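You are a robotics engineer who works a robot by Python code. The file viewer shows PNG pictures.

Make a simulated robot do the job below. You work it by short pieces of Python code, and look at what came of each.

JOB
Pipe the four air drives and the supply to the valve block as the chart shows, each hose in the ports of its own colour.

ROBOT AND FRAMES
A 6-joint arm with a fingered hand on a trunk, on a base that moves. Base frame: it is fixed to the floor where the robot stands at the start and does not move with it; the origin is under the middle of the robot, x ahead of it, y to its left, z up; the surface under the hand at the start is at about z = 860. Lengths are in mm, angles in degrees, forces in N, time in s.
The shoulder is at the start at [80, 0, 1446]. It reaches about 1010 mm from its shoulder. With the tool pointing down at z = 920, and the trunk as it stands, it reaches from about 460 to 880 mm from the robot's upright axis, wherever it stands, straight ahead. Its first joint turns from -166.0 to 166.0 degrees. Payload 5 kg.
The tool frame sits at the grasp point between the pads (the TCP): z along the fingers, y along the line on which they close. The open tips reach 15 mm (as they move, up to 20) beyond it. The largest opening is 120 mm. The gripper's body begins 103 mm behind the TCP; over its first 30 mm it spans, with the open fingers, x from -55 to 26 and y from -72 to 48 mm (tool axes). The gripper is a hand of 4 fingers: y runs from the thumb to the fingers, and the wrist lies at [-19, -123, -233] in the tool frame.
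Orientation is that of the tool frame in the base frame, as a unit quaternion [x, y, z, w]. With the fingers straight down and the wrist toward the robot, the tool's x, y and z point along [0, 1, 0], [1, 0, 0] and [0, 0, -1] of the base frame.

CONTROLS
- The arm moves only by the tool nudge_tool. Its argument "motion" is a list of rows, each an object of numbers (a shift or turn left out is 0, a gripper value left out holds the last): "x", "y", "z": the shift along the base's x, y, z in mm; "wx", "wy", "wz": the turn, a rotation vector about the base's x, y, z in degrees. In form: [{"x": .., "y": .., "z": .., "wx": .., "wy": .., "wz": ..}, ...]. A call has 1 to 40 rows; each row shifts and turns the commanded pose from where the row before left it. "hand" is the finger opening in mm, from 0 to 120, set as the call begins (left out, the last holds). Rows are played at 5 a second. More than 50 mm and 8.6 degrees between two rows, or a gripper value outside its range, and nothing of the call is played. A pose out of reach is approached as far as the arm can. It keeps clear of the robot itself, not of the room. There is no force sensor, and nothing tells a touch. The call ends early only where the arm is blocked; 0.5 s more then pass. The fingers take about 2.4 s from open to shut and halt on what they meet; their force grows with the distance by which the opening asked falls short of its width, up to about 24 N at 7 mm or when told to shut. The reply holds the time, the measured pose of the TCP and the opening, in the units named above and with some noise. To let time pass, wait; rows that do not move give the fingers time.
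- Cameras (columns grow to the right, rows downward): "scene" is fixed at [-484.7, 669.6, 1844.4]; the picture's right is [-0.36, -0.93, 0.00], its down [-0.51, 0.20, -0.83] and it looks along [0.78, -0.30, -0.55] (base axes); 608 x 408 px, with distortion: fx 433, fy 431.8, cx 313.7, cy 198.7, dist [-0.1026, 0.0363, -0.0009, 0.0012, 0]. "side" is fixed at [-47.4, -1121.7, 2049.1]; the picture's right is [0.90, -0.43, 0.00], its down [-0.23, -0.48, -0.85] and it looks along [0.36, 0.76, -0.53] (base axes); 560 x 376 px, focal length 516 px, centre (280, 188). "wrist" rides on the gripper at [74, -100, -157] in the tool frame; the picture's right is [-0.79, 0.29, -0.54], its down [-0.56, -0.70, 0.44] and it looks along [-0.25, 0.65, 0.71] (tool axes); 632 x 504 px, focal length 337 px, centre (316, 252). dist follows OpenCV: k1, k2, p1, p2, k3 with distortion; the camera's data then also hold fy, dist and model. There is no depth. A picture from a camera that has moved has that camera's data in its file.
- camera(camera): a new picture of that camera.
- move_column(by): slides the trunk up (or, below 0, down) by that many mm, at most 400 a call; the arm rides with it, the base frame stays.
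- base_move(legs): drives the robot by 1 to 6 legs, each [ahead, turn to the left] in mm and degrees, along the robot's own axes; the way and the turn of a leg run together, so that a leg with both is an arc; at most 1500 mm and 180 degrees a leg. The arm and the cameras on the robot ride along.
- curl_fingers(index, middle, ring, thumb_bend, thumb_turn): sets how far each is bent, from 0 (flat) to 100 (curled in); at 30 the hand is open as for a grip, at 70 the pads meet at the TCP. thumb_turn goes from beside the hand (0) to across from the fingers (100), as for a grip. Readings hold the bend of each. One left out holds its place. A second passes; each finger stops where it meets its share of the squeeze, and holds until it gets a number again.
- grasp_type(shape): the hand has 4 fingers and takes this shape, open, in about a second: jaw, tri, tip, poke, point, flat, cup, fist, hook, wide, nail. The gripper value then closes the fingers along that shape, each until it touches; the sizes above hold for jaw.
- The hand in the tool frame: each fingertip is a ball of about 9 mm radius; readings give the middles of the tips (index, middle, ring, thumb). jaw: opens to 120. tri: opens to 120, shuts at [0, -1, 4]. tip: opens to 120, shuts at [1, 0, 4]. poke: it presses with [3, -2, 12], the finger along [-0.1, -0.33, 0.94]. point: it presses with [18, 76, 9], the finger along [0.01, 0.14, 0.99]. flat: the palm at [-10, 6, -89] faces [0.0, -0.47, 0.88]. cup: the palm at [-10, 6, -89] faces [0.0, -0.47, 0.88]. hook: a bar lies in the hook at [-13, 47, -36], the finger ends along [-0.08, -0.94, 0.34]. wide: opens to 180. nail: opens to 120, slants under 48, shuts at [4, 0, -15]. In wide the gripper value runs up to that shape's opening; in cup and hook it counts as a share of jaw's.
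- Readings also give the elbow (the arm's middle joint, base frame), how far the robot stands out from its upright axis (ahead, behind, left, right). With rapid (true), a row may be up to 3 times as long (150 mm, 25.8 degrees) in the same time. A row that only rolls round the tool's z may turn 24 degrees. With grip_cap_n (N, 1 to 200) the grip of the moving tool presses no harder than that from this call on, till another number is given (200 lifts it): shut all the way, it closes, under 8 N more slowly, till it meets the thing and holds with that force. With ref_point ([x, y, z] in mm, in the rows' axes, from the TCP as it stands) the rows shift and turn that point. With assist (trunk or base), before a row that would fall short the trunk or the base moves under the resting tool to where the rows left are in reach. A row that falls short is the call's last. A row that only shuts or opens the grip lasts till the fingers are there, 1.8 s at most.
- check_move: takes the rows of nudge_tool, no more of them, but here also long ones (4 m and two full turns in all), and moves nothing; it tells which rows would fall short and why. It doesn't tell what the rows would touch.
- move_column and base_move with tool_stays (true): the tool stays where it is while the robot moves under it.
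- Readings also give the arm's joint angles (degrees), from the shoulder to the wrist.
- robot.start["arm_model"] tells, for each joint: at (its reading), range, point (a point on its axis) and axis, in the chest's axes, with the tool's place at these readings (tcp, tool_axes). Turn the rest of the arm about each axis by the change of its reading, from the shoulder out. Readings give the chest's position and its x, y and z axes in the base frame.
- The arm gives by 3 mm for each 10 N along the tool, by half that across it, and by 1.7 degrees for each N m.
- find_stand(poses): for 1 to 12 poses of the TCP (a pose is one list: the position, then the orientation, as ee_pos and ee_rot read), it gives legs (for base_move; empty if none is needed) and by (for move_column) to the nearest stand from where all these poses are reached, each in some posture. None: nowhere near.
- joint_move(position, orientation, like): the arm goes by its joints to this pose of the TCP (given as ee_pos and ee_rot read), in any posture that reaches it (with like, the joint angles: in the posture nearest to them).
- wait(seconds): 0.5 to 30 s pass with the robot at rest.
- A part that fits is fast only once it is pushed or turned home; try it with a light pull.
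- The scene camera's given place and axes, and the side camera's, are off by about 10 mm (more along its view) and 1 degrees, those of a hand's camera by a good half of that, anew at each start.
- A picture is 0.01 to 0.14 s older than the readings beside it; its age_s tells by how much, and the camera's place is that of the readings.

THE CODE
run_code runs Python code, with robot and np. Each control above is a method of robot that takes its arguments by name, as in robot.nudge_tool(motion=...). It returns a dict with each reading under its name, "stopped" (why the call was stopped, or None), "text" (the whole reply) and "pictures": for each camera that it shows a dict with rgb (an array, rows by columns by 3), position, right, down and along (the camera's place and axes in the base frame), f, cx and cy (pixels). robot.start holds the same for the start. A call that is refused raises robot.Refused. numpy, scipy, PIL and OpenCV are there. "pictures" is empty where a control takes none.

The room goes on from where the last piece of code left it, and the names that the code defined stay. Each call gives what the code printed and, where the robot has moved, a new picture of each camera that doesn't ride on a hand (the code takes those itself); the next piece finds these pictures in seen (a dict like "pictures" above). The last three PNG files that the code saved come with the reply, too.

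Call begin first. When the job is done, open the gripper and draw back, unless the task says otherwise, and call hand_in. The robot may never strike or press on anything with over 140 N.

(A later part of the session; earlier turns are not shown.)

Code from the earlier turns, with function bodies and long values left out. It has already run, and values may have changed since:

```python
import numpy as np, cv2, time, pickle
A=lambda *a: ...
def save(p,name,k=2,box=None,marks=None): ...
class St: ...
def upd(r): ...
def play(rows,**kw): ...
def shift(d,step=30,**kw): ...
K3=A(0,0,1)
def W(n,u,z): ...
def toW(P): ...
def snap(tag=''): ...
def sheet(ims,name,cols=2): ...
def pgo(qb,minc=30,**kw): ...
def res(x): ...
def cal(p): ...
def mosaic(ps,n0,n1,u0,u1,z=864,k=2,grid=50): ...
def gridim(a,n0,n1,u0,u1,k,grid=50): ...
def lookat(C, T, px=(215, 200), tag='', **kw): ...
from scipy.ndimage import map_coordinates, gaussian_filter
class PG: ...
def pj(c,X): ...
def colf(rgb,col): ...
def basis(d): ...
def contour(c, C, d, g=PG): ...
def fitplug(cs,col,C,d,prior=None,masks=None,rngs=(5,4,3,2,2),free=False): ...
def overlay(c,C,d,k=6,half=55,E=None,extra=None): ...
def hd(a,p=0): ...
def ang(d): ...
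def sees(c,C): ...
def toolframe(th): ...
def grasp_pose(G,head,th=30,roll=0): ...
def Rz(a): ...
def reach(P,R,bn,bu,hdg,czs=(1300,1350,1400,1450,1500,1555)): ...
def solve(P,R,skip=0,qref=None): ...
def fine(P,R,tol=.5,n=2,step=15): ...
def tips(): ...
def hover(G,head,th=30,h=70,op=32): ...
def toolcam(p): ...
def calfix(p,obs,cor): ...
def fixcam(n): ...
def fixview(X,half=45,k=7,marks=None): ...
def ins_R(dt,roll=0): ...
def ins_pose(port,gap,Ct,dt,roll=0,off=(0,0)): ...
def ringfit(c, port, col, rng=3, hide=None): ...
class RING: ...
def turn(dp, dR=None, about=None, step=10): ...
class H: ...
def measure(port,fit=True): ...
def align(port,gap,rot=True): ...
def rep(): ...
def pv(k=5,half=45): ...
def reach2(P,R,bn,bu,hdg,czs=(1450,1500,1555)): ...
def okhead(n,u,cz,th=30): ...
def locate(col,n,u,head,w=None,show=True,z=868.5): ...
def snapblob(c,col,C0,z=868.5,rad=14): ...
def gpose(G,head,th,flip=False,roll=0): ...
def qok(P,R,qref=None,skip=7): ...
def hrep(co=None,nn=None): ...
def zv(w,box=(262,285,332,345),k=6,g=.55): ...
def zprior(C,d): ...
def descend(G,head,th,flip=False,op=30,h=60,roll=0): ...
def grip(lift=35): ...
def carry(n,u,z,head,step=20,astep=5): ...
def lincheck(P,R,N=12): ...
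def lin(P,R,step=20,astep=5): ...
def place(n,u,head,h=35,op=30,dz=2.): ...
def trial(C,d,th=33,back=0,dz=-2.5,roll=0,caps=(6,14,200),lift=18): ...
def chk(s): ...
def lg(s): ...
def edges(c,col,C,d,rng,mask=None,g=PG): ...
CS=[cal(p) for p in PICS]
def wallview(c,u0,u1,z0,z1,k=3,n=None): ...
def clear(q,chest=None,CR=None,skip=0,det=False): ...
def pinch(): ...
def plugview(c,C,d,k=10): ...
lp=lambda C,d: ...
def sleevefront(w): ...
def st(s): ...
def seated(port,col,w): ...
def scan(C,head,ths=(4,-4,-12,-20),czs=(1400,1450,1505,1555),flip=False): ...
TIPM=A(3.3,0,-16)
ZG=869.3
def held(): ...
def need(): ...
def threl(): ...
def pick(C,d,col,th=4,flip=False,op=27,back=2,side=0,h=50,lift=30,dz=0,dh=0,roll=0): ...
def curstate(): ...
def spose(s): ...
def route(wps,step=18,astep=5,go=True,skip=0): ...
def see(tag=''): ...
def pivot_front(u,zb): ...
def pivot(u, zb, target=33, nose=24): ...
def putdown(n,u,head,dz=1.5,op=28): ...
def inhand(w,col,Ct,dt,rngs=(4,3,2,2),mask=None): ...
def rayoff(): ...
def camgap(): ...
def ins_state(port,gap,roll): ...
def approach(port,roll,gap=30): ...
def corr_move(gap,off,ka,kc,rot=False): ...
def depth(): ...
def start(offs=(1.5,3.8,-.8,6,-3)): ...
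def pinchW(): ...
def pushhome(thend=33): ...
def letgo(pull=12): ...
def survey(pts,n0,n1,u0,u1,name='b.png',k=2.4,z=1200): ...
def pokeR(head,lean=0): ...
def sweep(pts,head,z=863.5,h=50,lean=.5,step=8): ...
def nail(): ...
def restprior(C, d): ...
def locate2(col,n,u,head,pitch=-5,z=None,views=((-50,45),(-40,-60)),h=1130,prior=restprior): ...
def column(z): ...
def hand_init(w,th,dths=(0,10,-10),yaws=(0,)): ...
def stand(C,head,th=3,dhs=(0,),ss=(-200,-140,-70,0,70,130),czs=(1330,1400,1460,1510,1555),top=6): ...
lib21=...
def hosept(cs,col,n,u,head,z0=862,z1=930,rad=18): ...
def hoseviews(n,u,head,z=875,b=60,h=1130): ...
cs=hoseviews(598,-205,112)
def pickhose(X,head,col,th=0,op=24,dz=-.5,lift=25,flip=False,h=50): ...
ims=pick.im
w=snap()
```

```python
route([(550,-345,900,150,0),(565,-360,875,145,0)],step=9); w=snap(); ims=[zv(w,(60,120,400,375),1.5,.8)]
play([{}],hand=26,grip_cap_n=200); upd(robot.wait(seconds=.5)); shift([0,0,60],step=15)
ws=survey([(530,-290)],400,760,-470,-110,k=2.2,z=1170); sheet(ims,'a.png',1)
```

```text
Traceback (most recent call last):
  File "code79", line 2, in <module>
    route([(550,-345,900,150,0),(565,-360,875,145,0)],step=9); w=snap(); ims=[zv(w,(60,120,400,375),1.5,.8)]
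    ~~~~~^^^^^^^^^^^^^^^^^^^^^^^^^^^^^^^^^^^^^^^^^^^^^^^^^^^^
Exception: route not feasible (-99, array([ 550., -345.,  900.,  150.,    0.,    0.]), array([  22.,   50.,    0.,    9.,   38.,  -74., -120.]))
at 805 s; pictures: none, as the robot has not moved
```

```python
column(1470)
route([(550,-345,900,145,0),(565,-360,875,135,0)],step=9); w=snap(); ims=[zv(w,(60,120,400,375),1.5,.8)]
play([{}],hand=26,grip_cap_n=200); upd(robot.wait(seconds=.5)); shift([0,0,60],step=15)
ws=survey([(530,-290)],400,760,-470,-110,k=2.2,z=1170); sheet(ims,'a.png',1)
```

```text
at 815 s; pictures: scene, side, b.png, a.png
```

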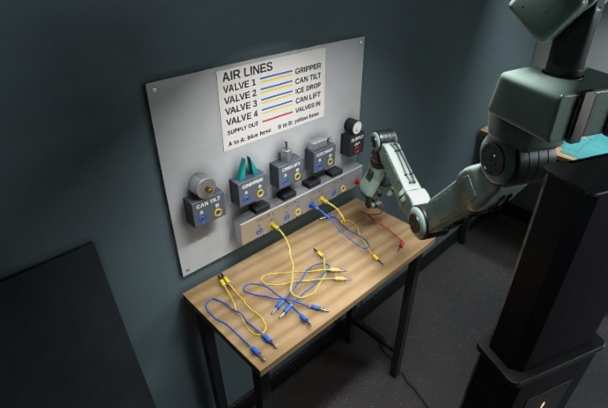

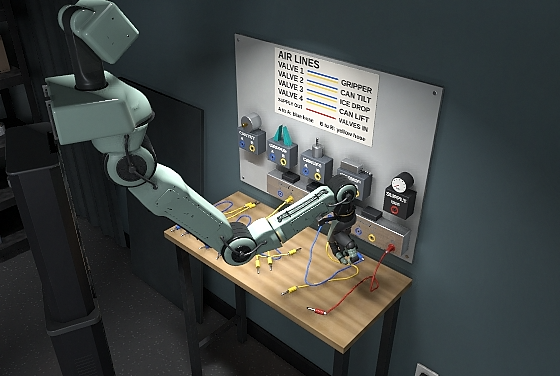

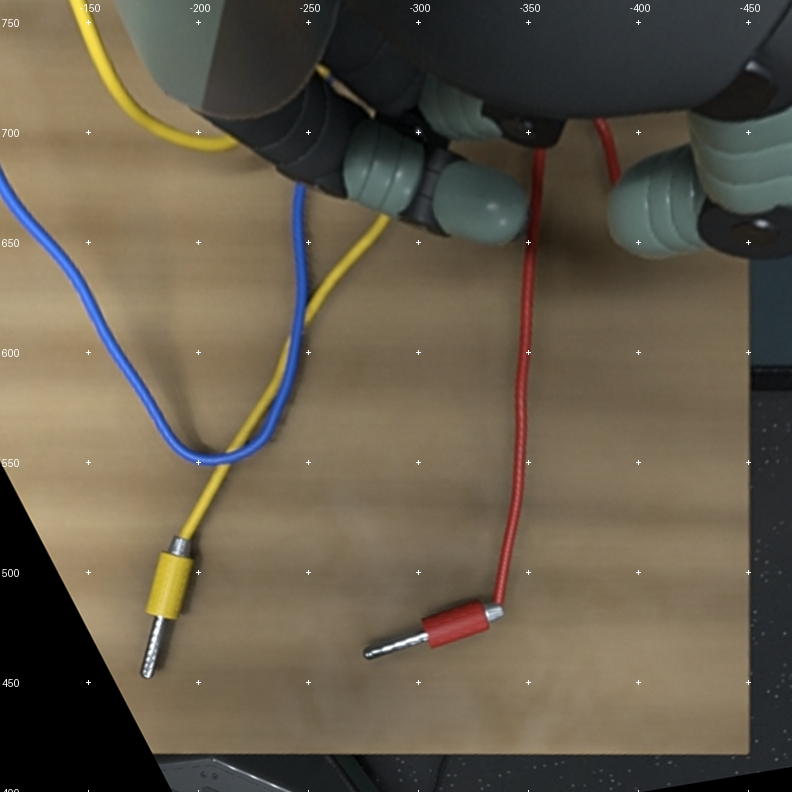

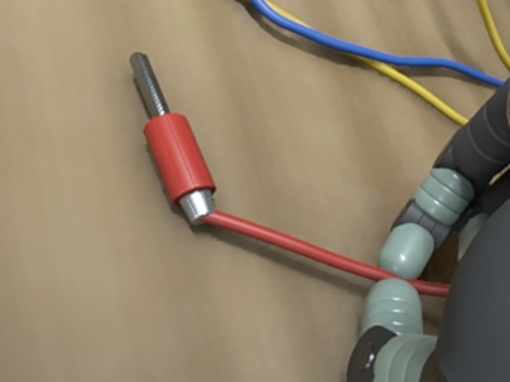

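```python
C,d=locate('r',477,-317,108,w=ws[0]); column(1555)
pick(C,d,'r',th=-2,back=2.5); ims=pick.im; sheet(ims,'a.png',4)
route([(490,-320,940,80,6),(560,-335,1050,20,20),(630,-360,1090,0,24),(690,-373,1090,0,max(threl(),0)+24)]); ims.append(see())
sheet(ims,'a.png',4); sheet(fixview(W(650,-340,990),70,3.5)+[wallview(CS[3],-440,-290,1090,1220)],'b.png',3)
```

```text
plug [ 476.72 -316.47  868.14] [108.8   -0.26] cost 0.20 [86]
at [0.27 0.54 0.87]
in hand: th -3.4 yawoff -1.6 ahead 3.2 low 0.7 cost 0.11 [62]
 in hand: th -4.8 yawoff 6.0 ahead 2.6 low 1.8 cost 0.76 [53]
at 836 s; pictures: scene, side, a.png, b.png
```

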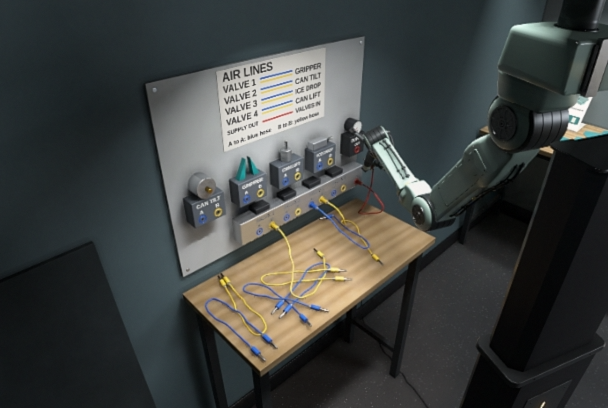

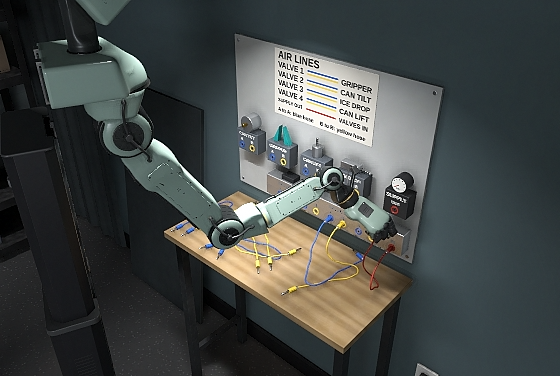

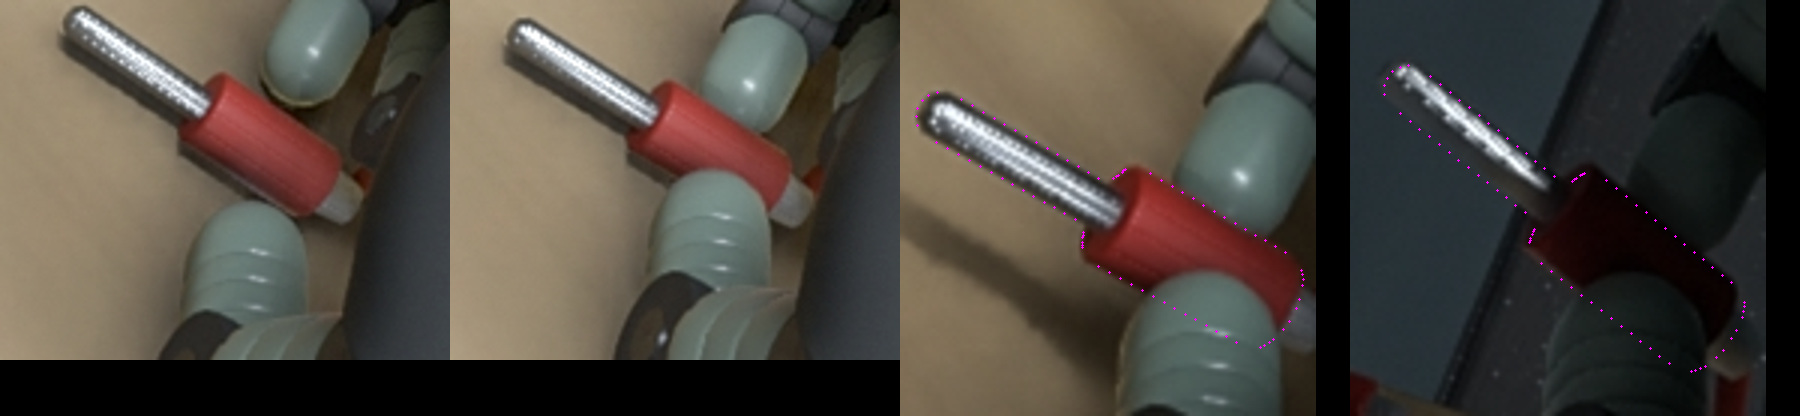

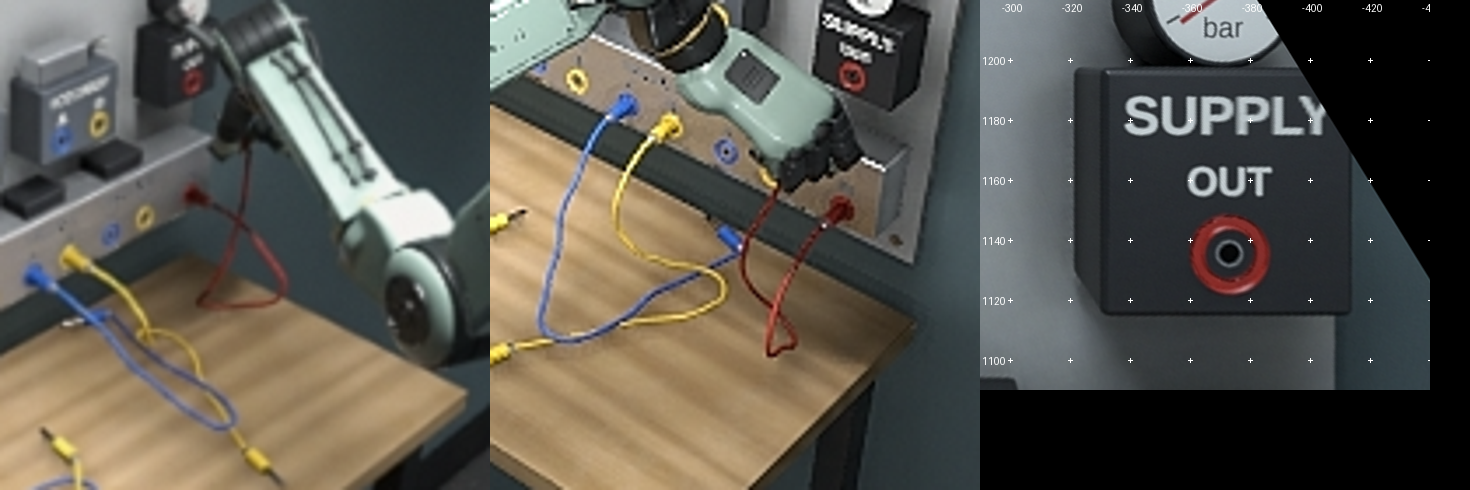

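```python
hand_init(snap(),-10); ims=[pivot(-373,1115.2)]
ims.append(approach('OUT',0)); sheet(ims,'a.png',4)
ok=start(); ims+=start.im
if ok: pushhome(); letgo(); ims+=pushhome.im[1:]+letgo.im[1:]
sheet(ims,'a.png',4)
```

```text
in hand: th -10.8 yawoff -0.8 ahead 5.0 low 1.3 cost 0.29 [55]
in hand: th 30.5 yawoff 2.6 ahead 3.0 low 3.2 cost 0.55 [66]
front in hand: th 29.1 yawoff 4.5 ahead 3.0 low 4.3 cost 0.38 [62]
off 1.5 th 26.6 e [-3.12 -2.42 -1.9 ] along 2.9 clear 43 depth 4.2 pushed 0.5 turned 3.0
a [-29.02  -0.32   4.11] clr 26; 5 [-25.78  -0.18   4.82] clr 23; 5 [-20.     0.15   3.91] clr 19; 5 [-15.78  -0.9    2.71] clr 14; 2.5 [-15.46  -0.93   2.61] clr 14; 2.5 [-12.23   0.39   3.79] clr 11; last [-11.91   0.37   3.79] clr 10; extra 20.0
at 869 s; pictures: scene, side, a.png
```

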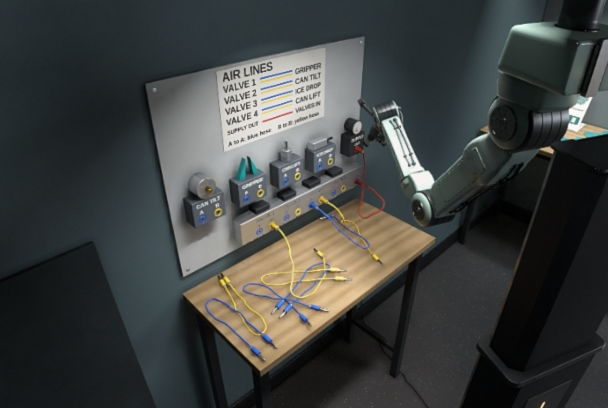

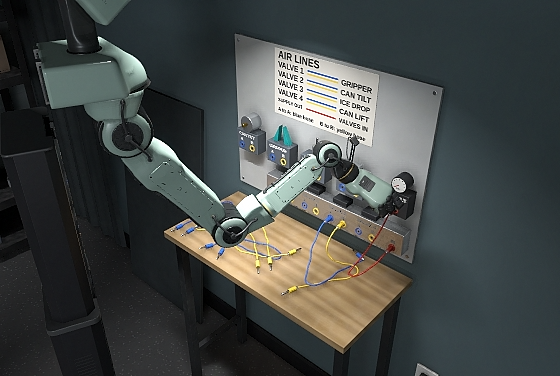

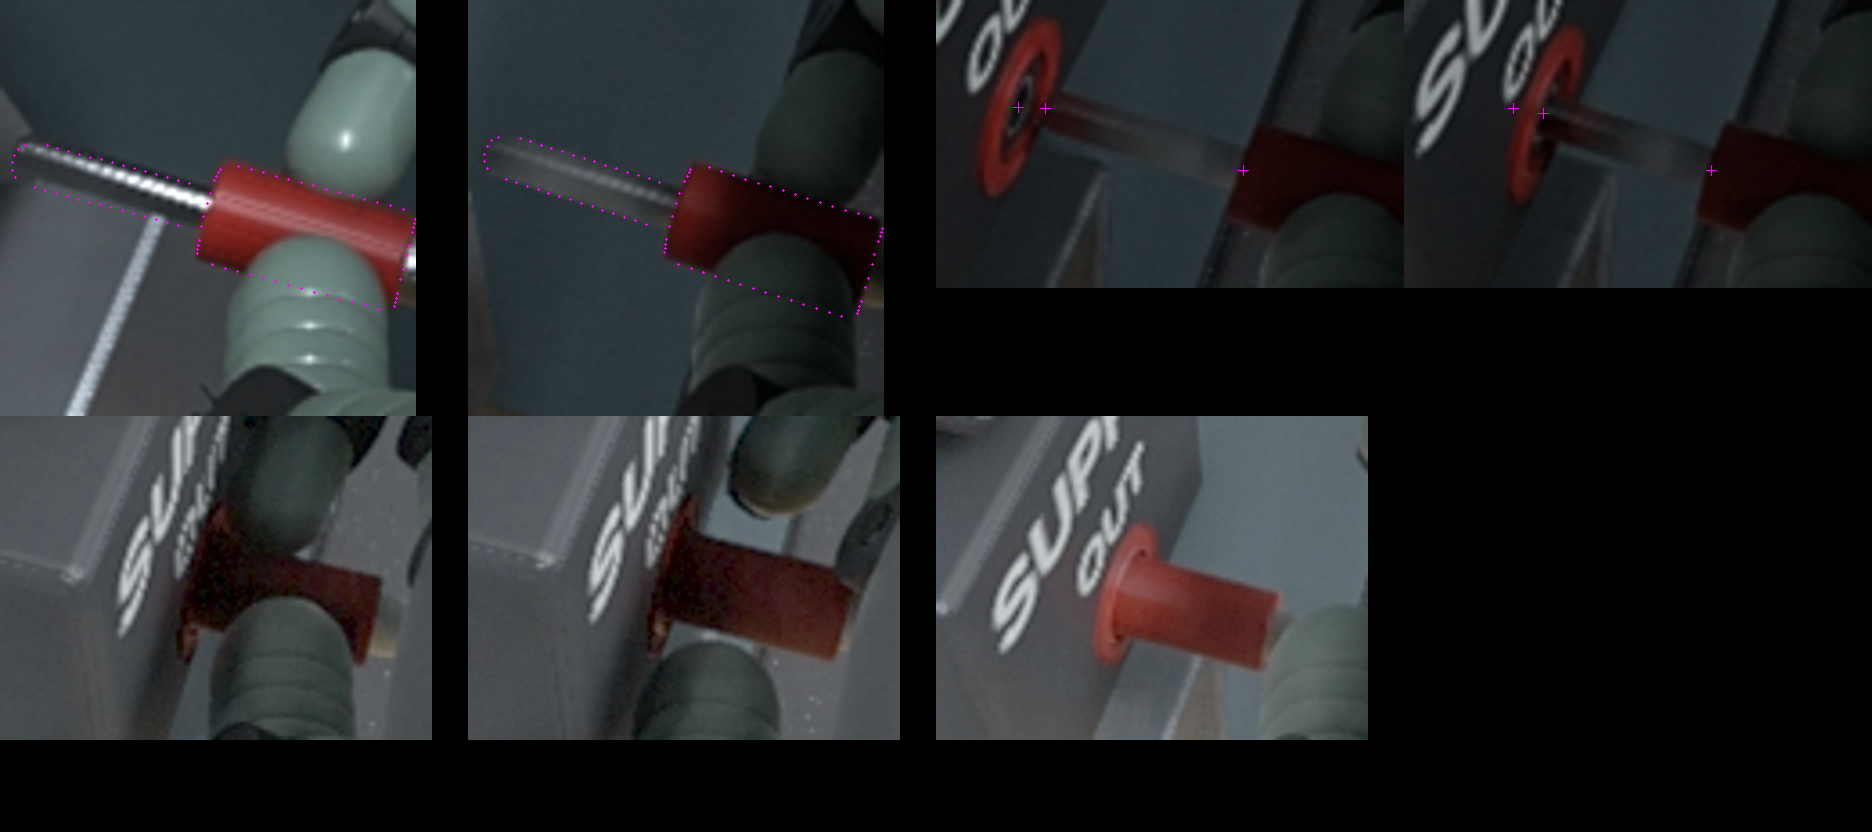

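```python
def retreat(n=560,z=None):
    s=curstate(); z=max(s[2],1000) if z is None else z
    shift(W(n-s[0],0,z-s[2]),step=22)
retreat(600)
C,d=locate('y',495,-187,168)
pick(C,d,'y',th=3,back=2.5,lift=14); ims=pick.im; sheet(ims,'a.png',4); H.head%=360
route([(480,-260,885,150,3),(490,-350,890,120,3)],step=14); fv=fixview(W(620,-260,900),65,3.5)
route([(530,-350,980,70,8),(590,-290,1080,20,20),(680,-225,1090,0,max(threl(),0)+24)]); ims.append(see())
sheet(ims,'a.png',4); sheet(fv+fixview(W(650,-240,960),65,3.5),'b.png',4)
```

```text
plug [ 494.42 -187.22  870.21] [164.92  -5.24] cost 0.16 [86]
at [-0.6  -0.61  1.55]
in hand: th -4.1 yawoff 0.7 ahead 2.1 low 0.8 cost 0.11 [62]
 in hand: th -3.9 yawoff 3.1 ahead 1.9 low 2.6 cost 0.18 [62]
at 898 s; pictures: scene, side, a.png, b.png
```

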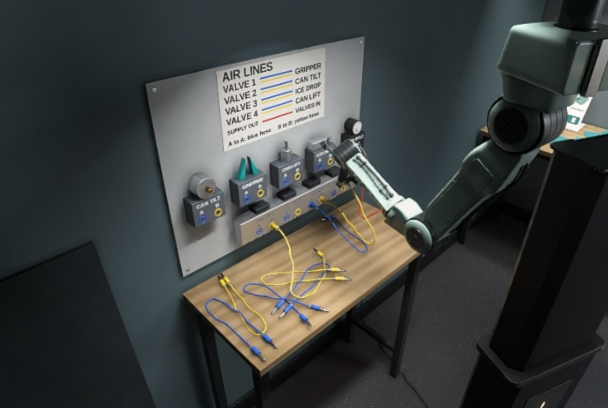

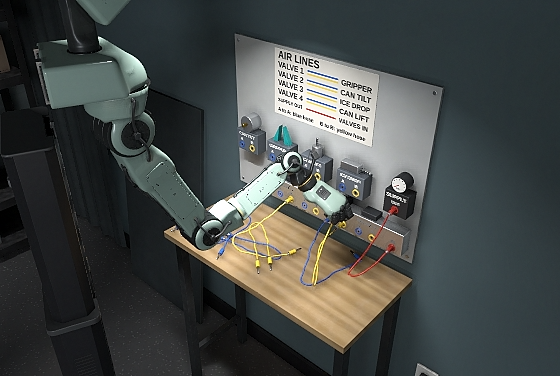

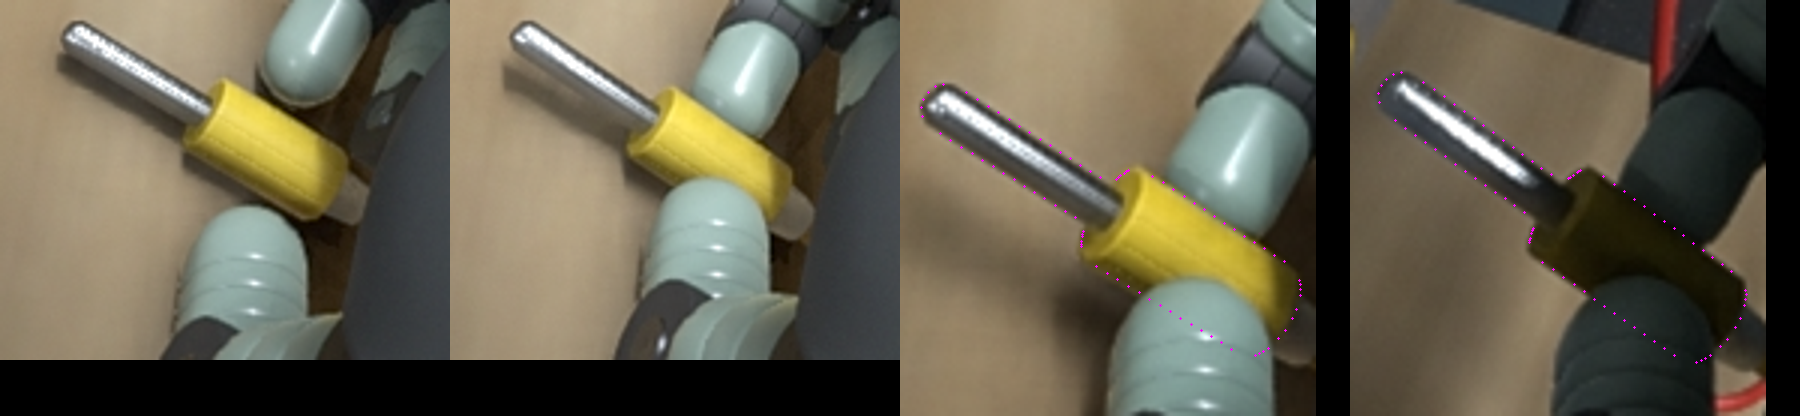

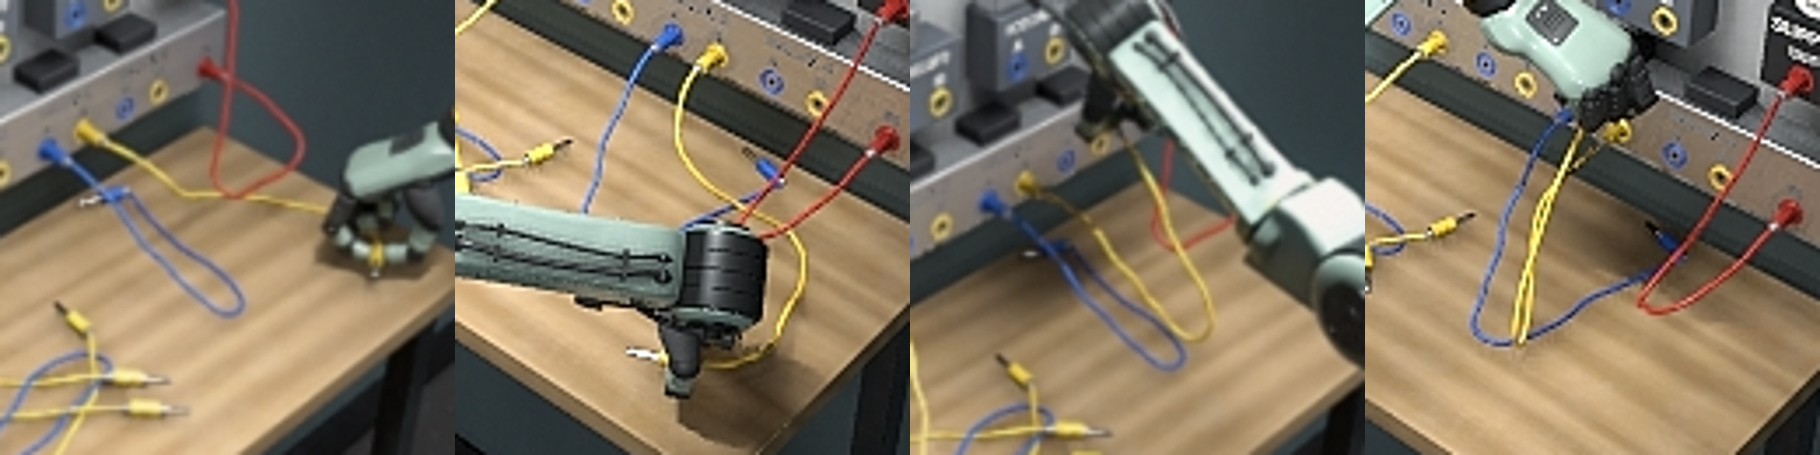

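```python
def finish(port,roll,up,zb,ims=None):
    ims=[] if ims is None else ims
    try:
        ims.append(pivot(up,zb)); ims.append(approach(port,roll))
        ok=start(); ims+=start.im[-4:]
        if ok: pushhome(); letgo(); ims+=pushhome.im[1:]+letgo.im[1:]
        else: print('NOT STARTED')
    finally: sheet([i.resize((i.width*3//4,i.height*3//4)) for i in ims],'a.png',5)
finish('iceB',0,-222,1115.2)
```

```text
in hand: th 29.9 yawoff 1.4 ahead 1.7 low 0.8 cost 0.34 [67]
front in hand: th 23.8 yawoff -0.3 ahead 2.0 low 3.3 cost 0.57 [67]
off 1.5 th 23.9 e [-3.01  0.01 -1.13] along 1.0 clear 32 depth 1.2 pushed 0.9 turned 1.0
off 3.8 th 23.8 e [-1.93 -1.6  -3.92] along 4.2 clear 32 depth 1.3 pushed 0.7 turned 1.4
off -0.8 th 23.7 e [-2.84  0.71  2.23] along -2.3 clear 35 depth 5.5 pushed -0.0 turned 0.4
a [-26.31  -0.13   3.71] clr 24; 5 [-21.49   0.95   3.61] clr 20; 5 [-16.49   1.19   4.01] clr 15; 4.0 [-14.26   0.12   3.1 ] clr 13; 2.5 [-14.01   0.12   3.21] clr 13; 2.5 [-12.82  -0.28   3.79] clr 10; last [-10.88   1.37   4.07] clr 8; extra 19.003298310049786
at 941 s; pictures: scene, side, a.png
```

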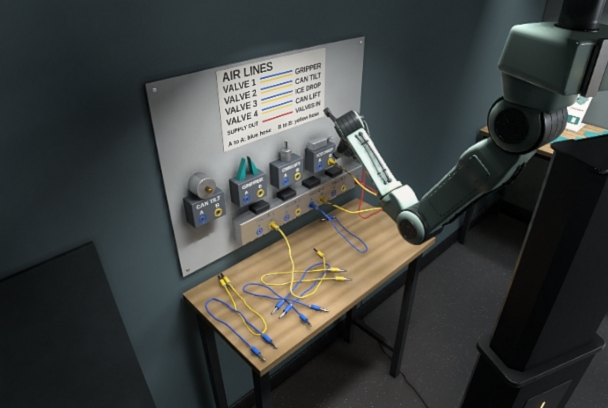

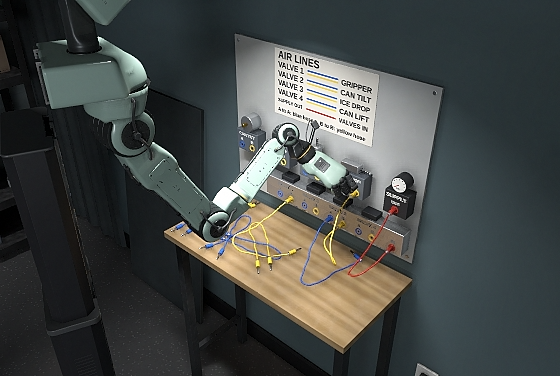

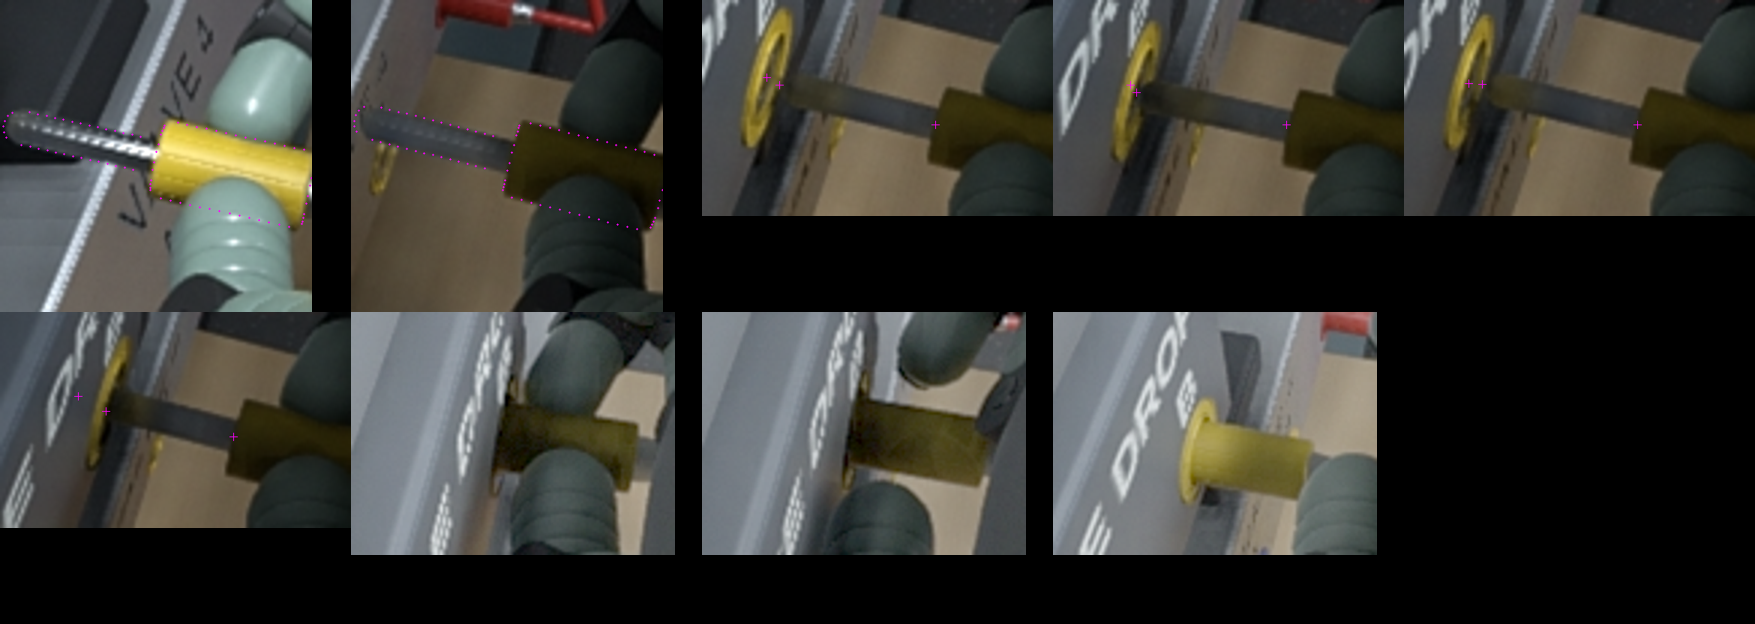

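```python
retreat(560,1180)
cs=[cal(lookat((480,-130,1200),(640,-240,870))),cal(lookat((480,-350,1200),(640,-260,870)))]
for n,u,a in ((600,-248,0),(640,-250,0),(680,-250,0),(720,-260,0),(552,-205,90)): hosept(cs,'b',n,u,a,z1=900,rad=25)
sheet([save(c,None,1.4) for c in cs],'a.png')
```

```text
hose [ 600.   -230.67  863.49] score 0.80
hose [ 640.   -235.26  864.16] score 0.69
hose [ 680.   -240.21  862.99] score 0.79
hose [ 720.   -253.74  869.48] score 0.15
hose [ 550.48 -205.    864.57] score 0.60
at 948 s; pictures: scene, side, a.png
```

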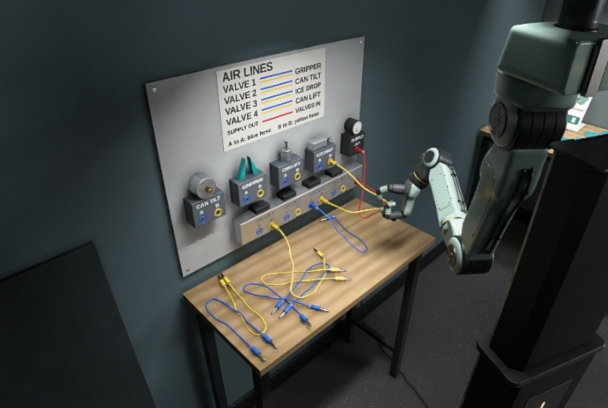

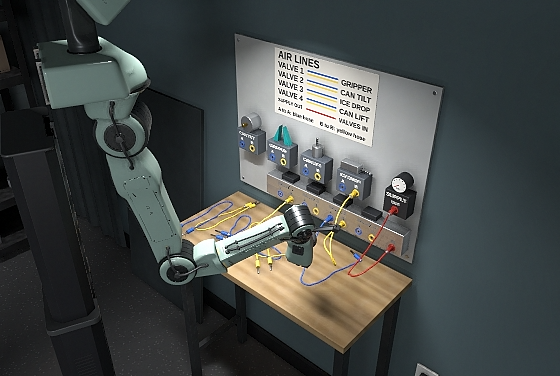

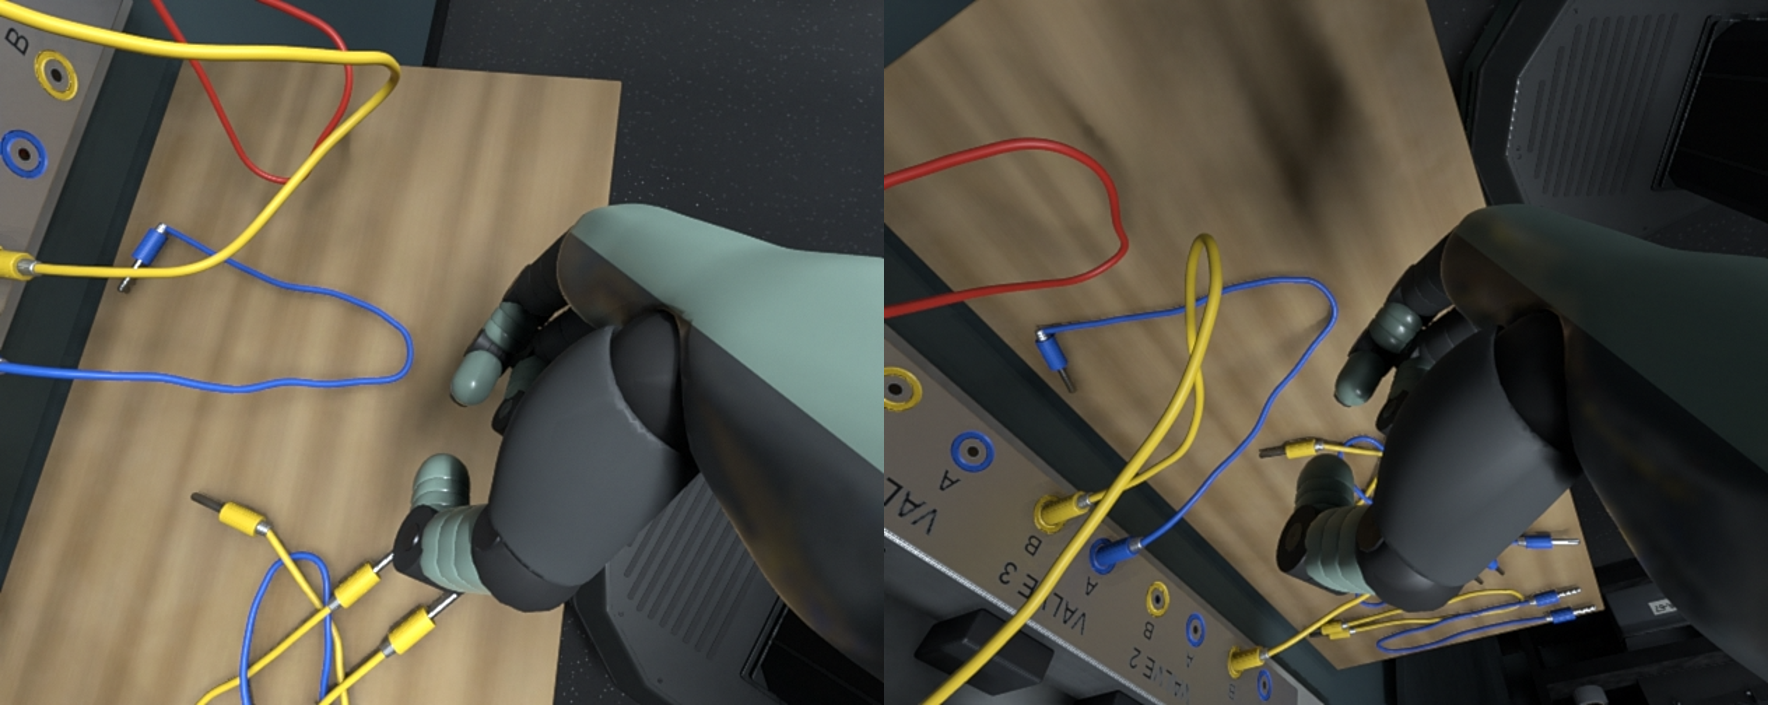

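```python
column(1480)
P,R=gpose(W(520,-225,905),-8,2); pgo(solve(P,R),hand=22)
H.flip=False; H.head=-8; H.th=2
route([(650,-236.5,893,-8,2)],step=14); w=snap(); c=cal(w)
route([(650,-236.5,878,-8,2)],step=8); e=W(650,-236.5,878)-St.P-St.R@TIPM; shift(e*.5+A(0,0,-10),step=5); w1=snap()
play([{}],hand=0,grip_cap_n=8); upd(robot.wait(seconds=.8)); w2=snap(); shift([0,0,14],step=7); w3=snap(); t=tips(); print(np.linalg.norm(t[0]-t[3]))
sheet([zv(x,(200,225,400,375),2.3,.8) for x in (w,w1,w2,w3)],'a.png',4)
```

```text
17.21452874754345
at 962 s; pictures: scene, side, a.png
```

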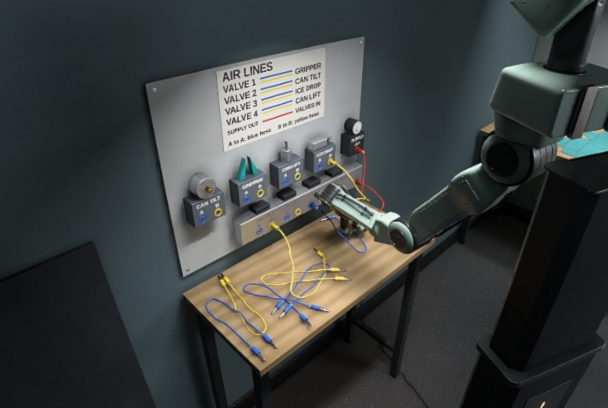

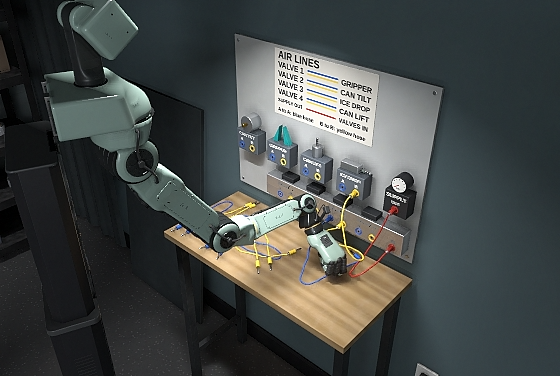

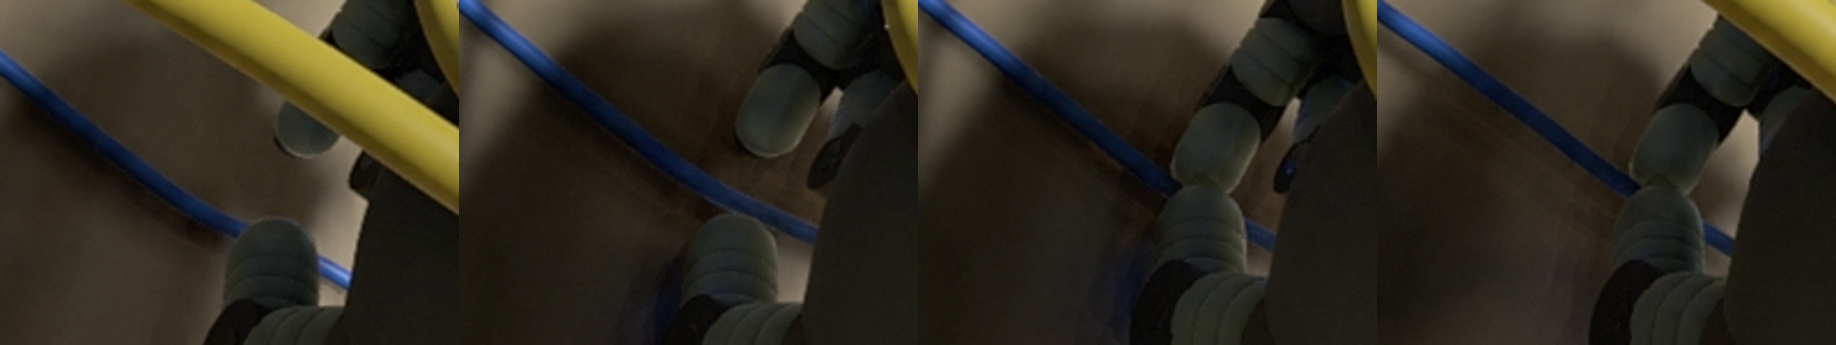

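```python
import inspect
print(curstate())
w=snap()
from PIL import Image
Image.fromarray(w['rgb']).resize((1264,1008)).save('a.png')
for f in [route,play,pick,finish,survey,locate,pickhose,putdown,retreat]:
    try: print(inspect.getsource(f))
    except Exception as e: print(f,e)
```

```text
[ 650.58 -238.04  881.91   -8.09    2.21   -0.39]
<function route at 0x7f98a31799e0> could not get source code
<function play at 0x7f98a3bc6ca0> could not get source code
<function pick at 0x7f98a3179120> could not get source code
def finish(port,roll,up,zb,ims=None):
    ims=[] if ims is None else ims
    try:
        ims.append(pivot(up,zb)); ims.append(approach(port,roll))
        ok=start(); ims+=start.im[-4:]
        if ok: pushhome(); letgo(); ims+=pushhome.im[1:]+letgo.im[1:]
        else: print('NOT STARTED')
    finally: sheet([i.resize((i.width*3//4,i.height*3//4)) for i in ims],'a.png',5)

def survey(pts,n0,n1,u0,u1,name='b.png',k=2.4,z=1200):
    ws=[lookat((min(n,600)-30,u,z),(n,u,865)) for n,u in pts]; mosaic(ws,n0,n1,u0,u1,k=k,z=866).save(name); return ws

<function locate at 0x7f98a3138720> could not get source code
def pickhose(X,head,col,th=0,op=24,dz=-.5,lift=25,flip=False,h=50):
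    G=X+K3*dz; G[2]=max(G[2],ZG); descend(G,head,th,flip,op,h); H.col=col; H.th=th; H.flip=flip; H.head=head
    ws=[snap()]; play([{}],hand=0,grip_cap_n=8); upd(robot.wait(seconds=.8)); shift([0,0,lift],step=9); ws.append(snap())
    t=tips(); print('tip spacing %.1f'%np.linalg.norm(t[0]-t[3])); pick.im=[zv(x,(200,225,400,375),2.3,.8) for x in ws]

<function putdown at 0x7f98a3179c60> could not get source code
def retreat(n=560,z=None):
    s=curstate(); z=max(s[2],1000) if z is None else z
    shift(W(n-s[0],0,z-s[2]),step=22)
at 963 s; pictures: scene, side, a.png
```

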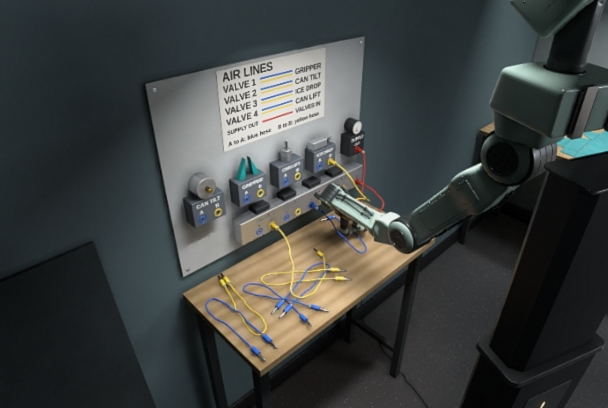

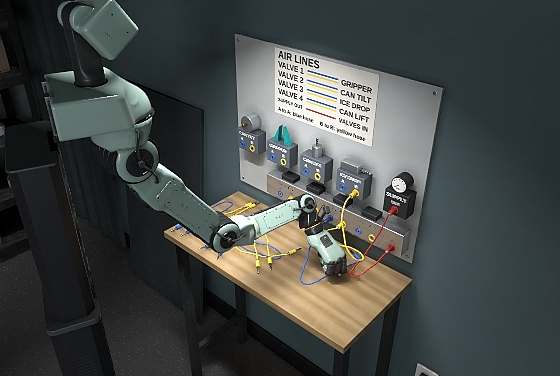

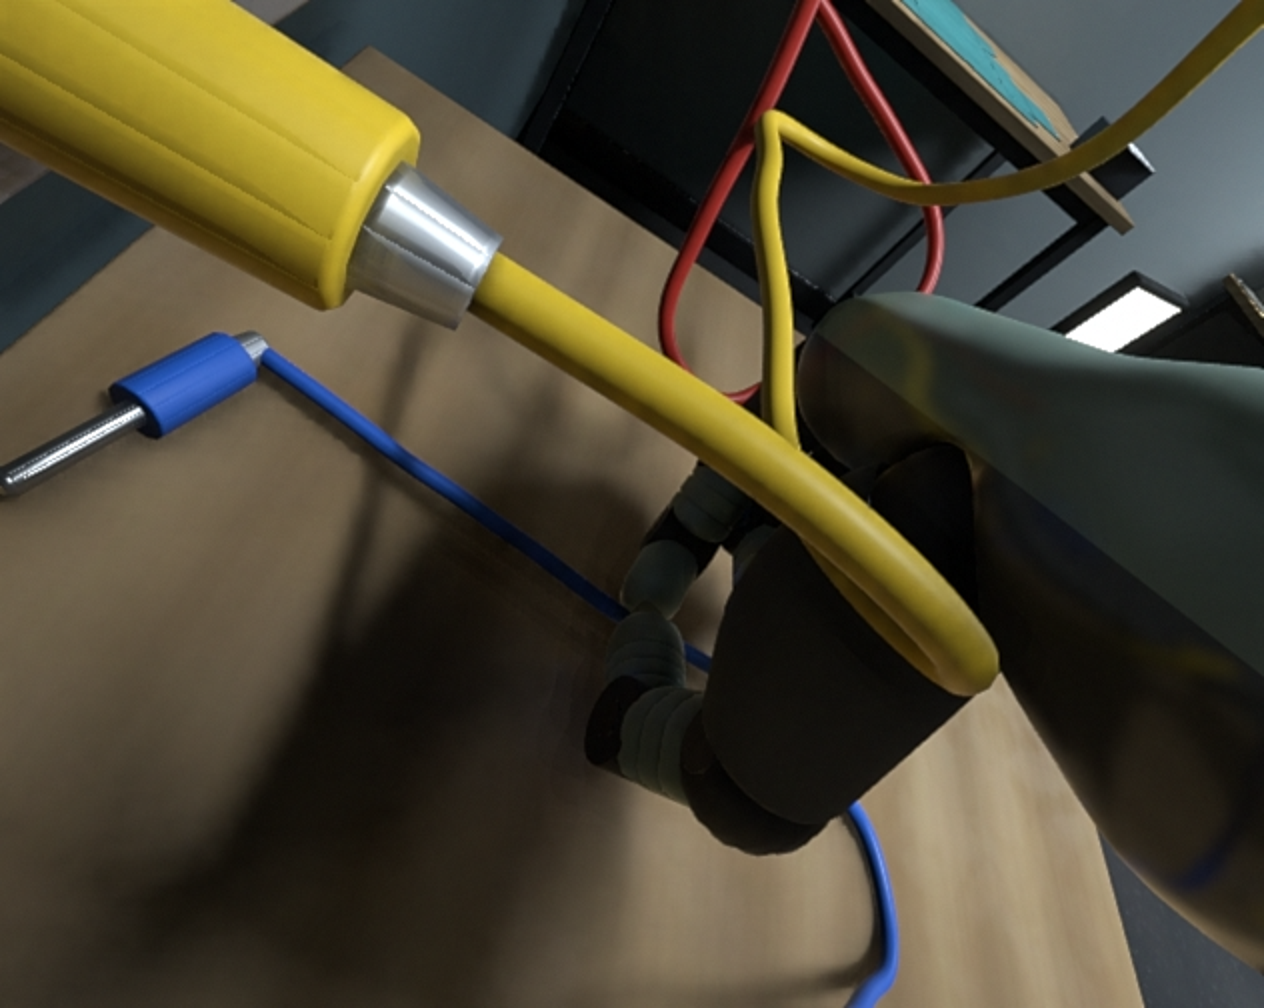

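```python
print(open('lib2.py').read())
print(route([(610,-250,885,-10,2),(560,-290,885,-30,2)],go=False))
print(route([(610,-250,885,-10,2),(560,-290,885,-30,2),(540,-320,885,-55,2)],go=False))
sheet([save(seen['scene'],None,5,(290,130,450,290)),save(seen['side'],None,5,(270,160,430,320))],'a.png')
```

```text
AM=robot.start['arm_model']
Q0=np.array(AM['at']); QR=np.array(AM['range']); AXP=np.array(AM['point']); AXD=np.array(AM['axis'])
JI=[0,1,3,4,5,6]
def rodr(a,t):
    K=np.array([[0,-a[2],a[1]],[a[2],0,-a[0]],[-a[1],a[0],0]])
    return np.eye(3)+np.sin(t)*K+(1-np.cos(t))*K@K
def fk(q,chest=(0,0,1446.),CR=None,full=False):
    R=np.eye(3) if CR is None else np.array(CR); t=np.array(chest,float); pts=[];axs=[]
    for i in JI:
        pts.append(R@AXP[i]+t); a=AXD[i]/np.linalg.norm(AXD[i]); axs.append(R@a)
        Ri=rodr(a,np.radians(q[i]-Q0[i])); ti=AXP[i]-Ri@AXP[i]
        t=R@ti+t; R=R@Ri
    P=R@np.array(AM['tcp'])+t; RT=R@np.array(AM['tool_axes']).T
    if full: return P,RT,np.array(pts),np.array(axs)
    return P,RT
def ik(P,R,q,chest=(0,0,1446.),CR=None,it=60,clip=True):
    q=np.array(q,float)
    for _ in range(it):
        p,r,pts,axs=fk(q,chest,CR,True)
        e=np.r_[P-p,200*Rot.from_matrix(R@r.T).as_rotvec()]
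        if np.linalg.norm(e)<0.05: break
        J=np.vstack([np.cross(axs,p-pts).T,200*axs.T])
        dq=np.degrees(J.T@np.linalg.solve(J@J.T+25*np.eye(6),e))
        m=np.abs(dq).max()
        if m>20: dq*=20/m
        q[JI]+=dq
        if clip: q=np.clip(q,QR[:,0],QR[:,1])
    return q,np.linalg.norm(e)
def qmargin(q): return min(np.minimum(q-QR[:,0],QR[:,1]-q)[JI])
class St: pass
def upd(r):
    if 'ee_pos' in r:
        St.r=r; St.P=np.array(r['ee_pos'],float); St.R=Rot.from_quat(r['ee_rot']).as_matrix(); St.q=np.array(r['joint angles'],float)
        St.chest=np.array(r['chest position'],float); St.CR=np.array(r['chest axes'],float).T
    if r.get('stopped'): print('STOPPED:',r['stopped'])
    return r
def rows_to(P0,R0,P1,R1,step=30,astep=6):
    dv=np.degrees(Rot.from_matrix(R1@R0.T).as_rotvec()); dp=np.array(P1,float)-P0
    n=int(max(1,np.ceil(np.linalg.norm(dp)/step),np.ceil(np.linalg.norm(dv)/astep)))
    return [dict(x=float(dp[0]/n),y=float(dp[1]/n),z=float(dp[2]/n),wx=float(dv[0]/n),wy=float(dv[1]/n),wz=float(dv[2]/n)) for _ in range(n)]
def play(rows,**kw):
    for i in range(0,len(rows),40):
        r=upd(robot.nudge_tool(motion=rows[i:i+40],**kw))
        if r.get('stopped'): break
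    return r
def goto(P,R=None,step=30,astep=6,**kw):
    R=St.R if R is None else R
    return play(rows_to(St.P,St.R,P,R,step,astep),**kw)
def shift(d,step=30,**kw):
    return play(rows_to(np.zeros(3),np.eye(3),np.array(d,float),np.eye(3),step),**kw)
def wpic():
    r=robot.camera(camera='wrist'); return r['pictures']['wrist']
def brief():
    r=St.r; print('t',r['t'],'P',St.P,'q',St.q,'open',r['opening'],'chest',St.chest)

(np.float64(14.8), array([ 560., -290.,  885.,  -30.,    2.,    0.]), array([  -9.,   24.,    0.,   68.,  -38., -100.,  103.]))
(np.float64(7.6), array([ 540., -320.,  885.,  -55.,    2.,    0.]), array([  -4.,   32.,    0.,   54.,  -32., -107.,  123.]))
at 963 s; pictures: a.png
```

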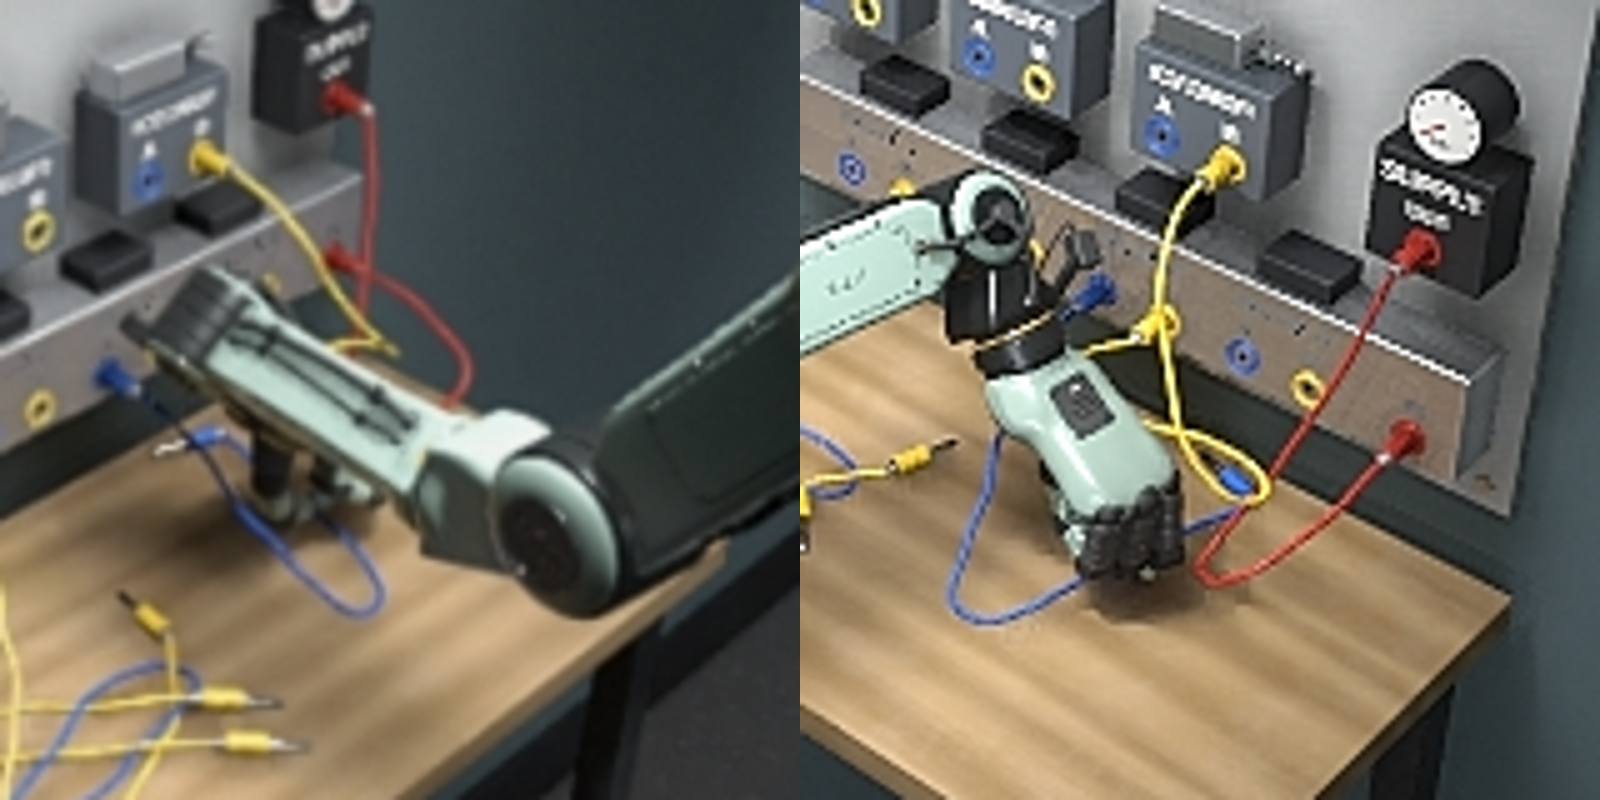

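```python
route([(600,-252,884,-12,2)],step=10); w1=snap()
print(curstate())
sheet([zv(w1,(0,0,632,504),1.5,.8)],'a.png',1)
```

```text
[ 598.71 -251.01  883.78  -11.79    1.49   -0.  ]
at 965 s; pictures: scene, side, a.png
```

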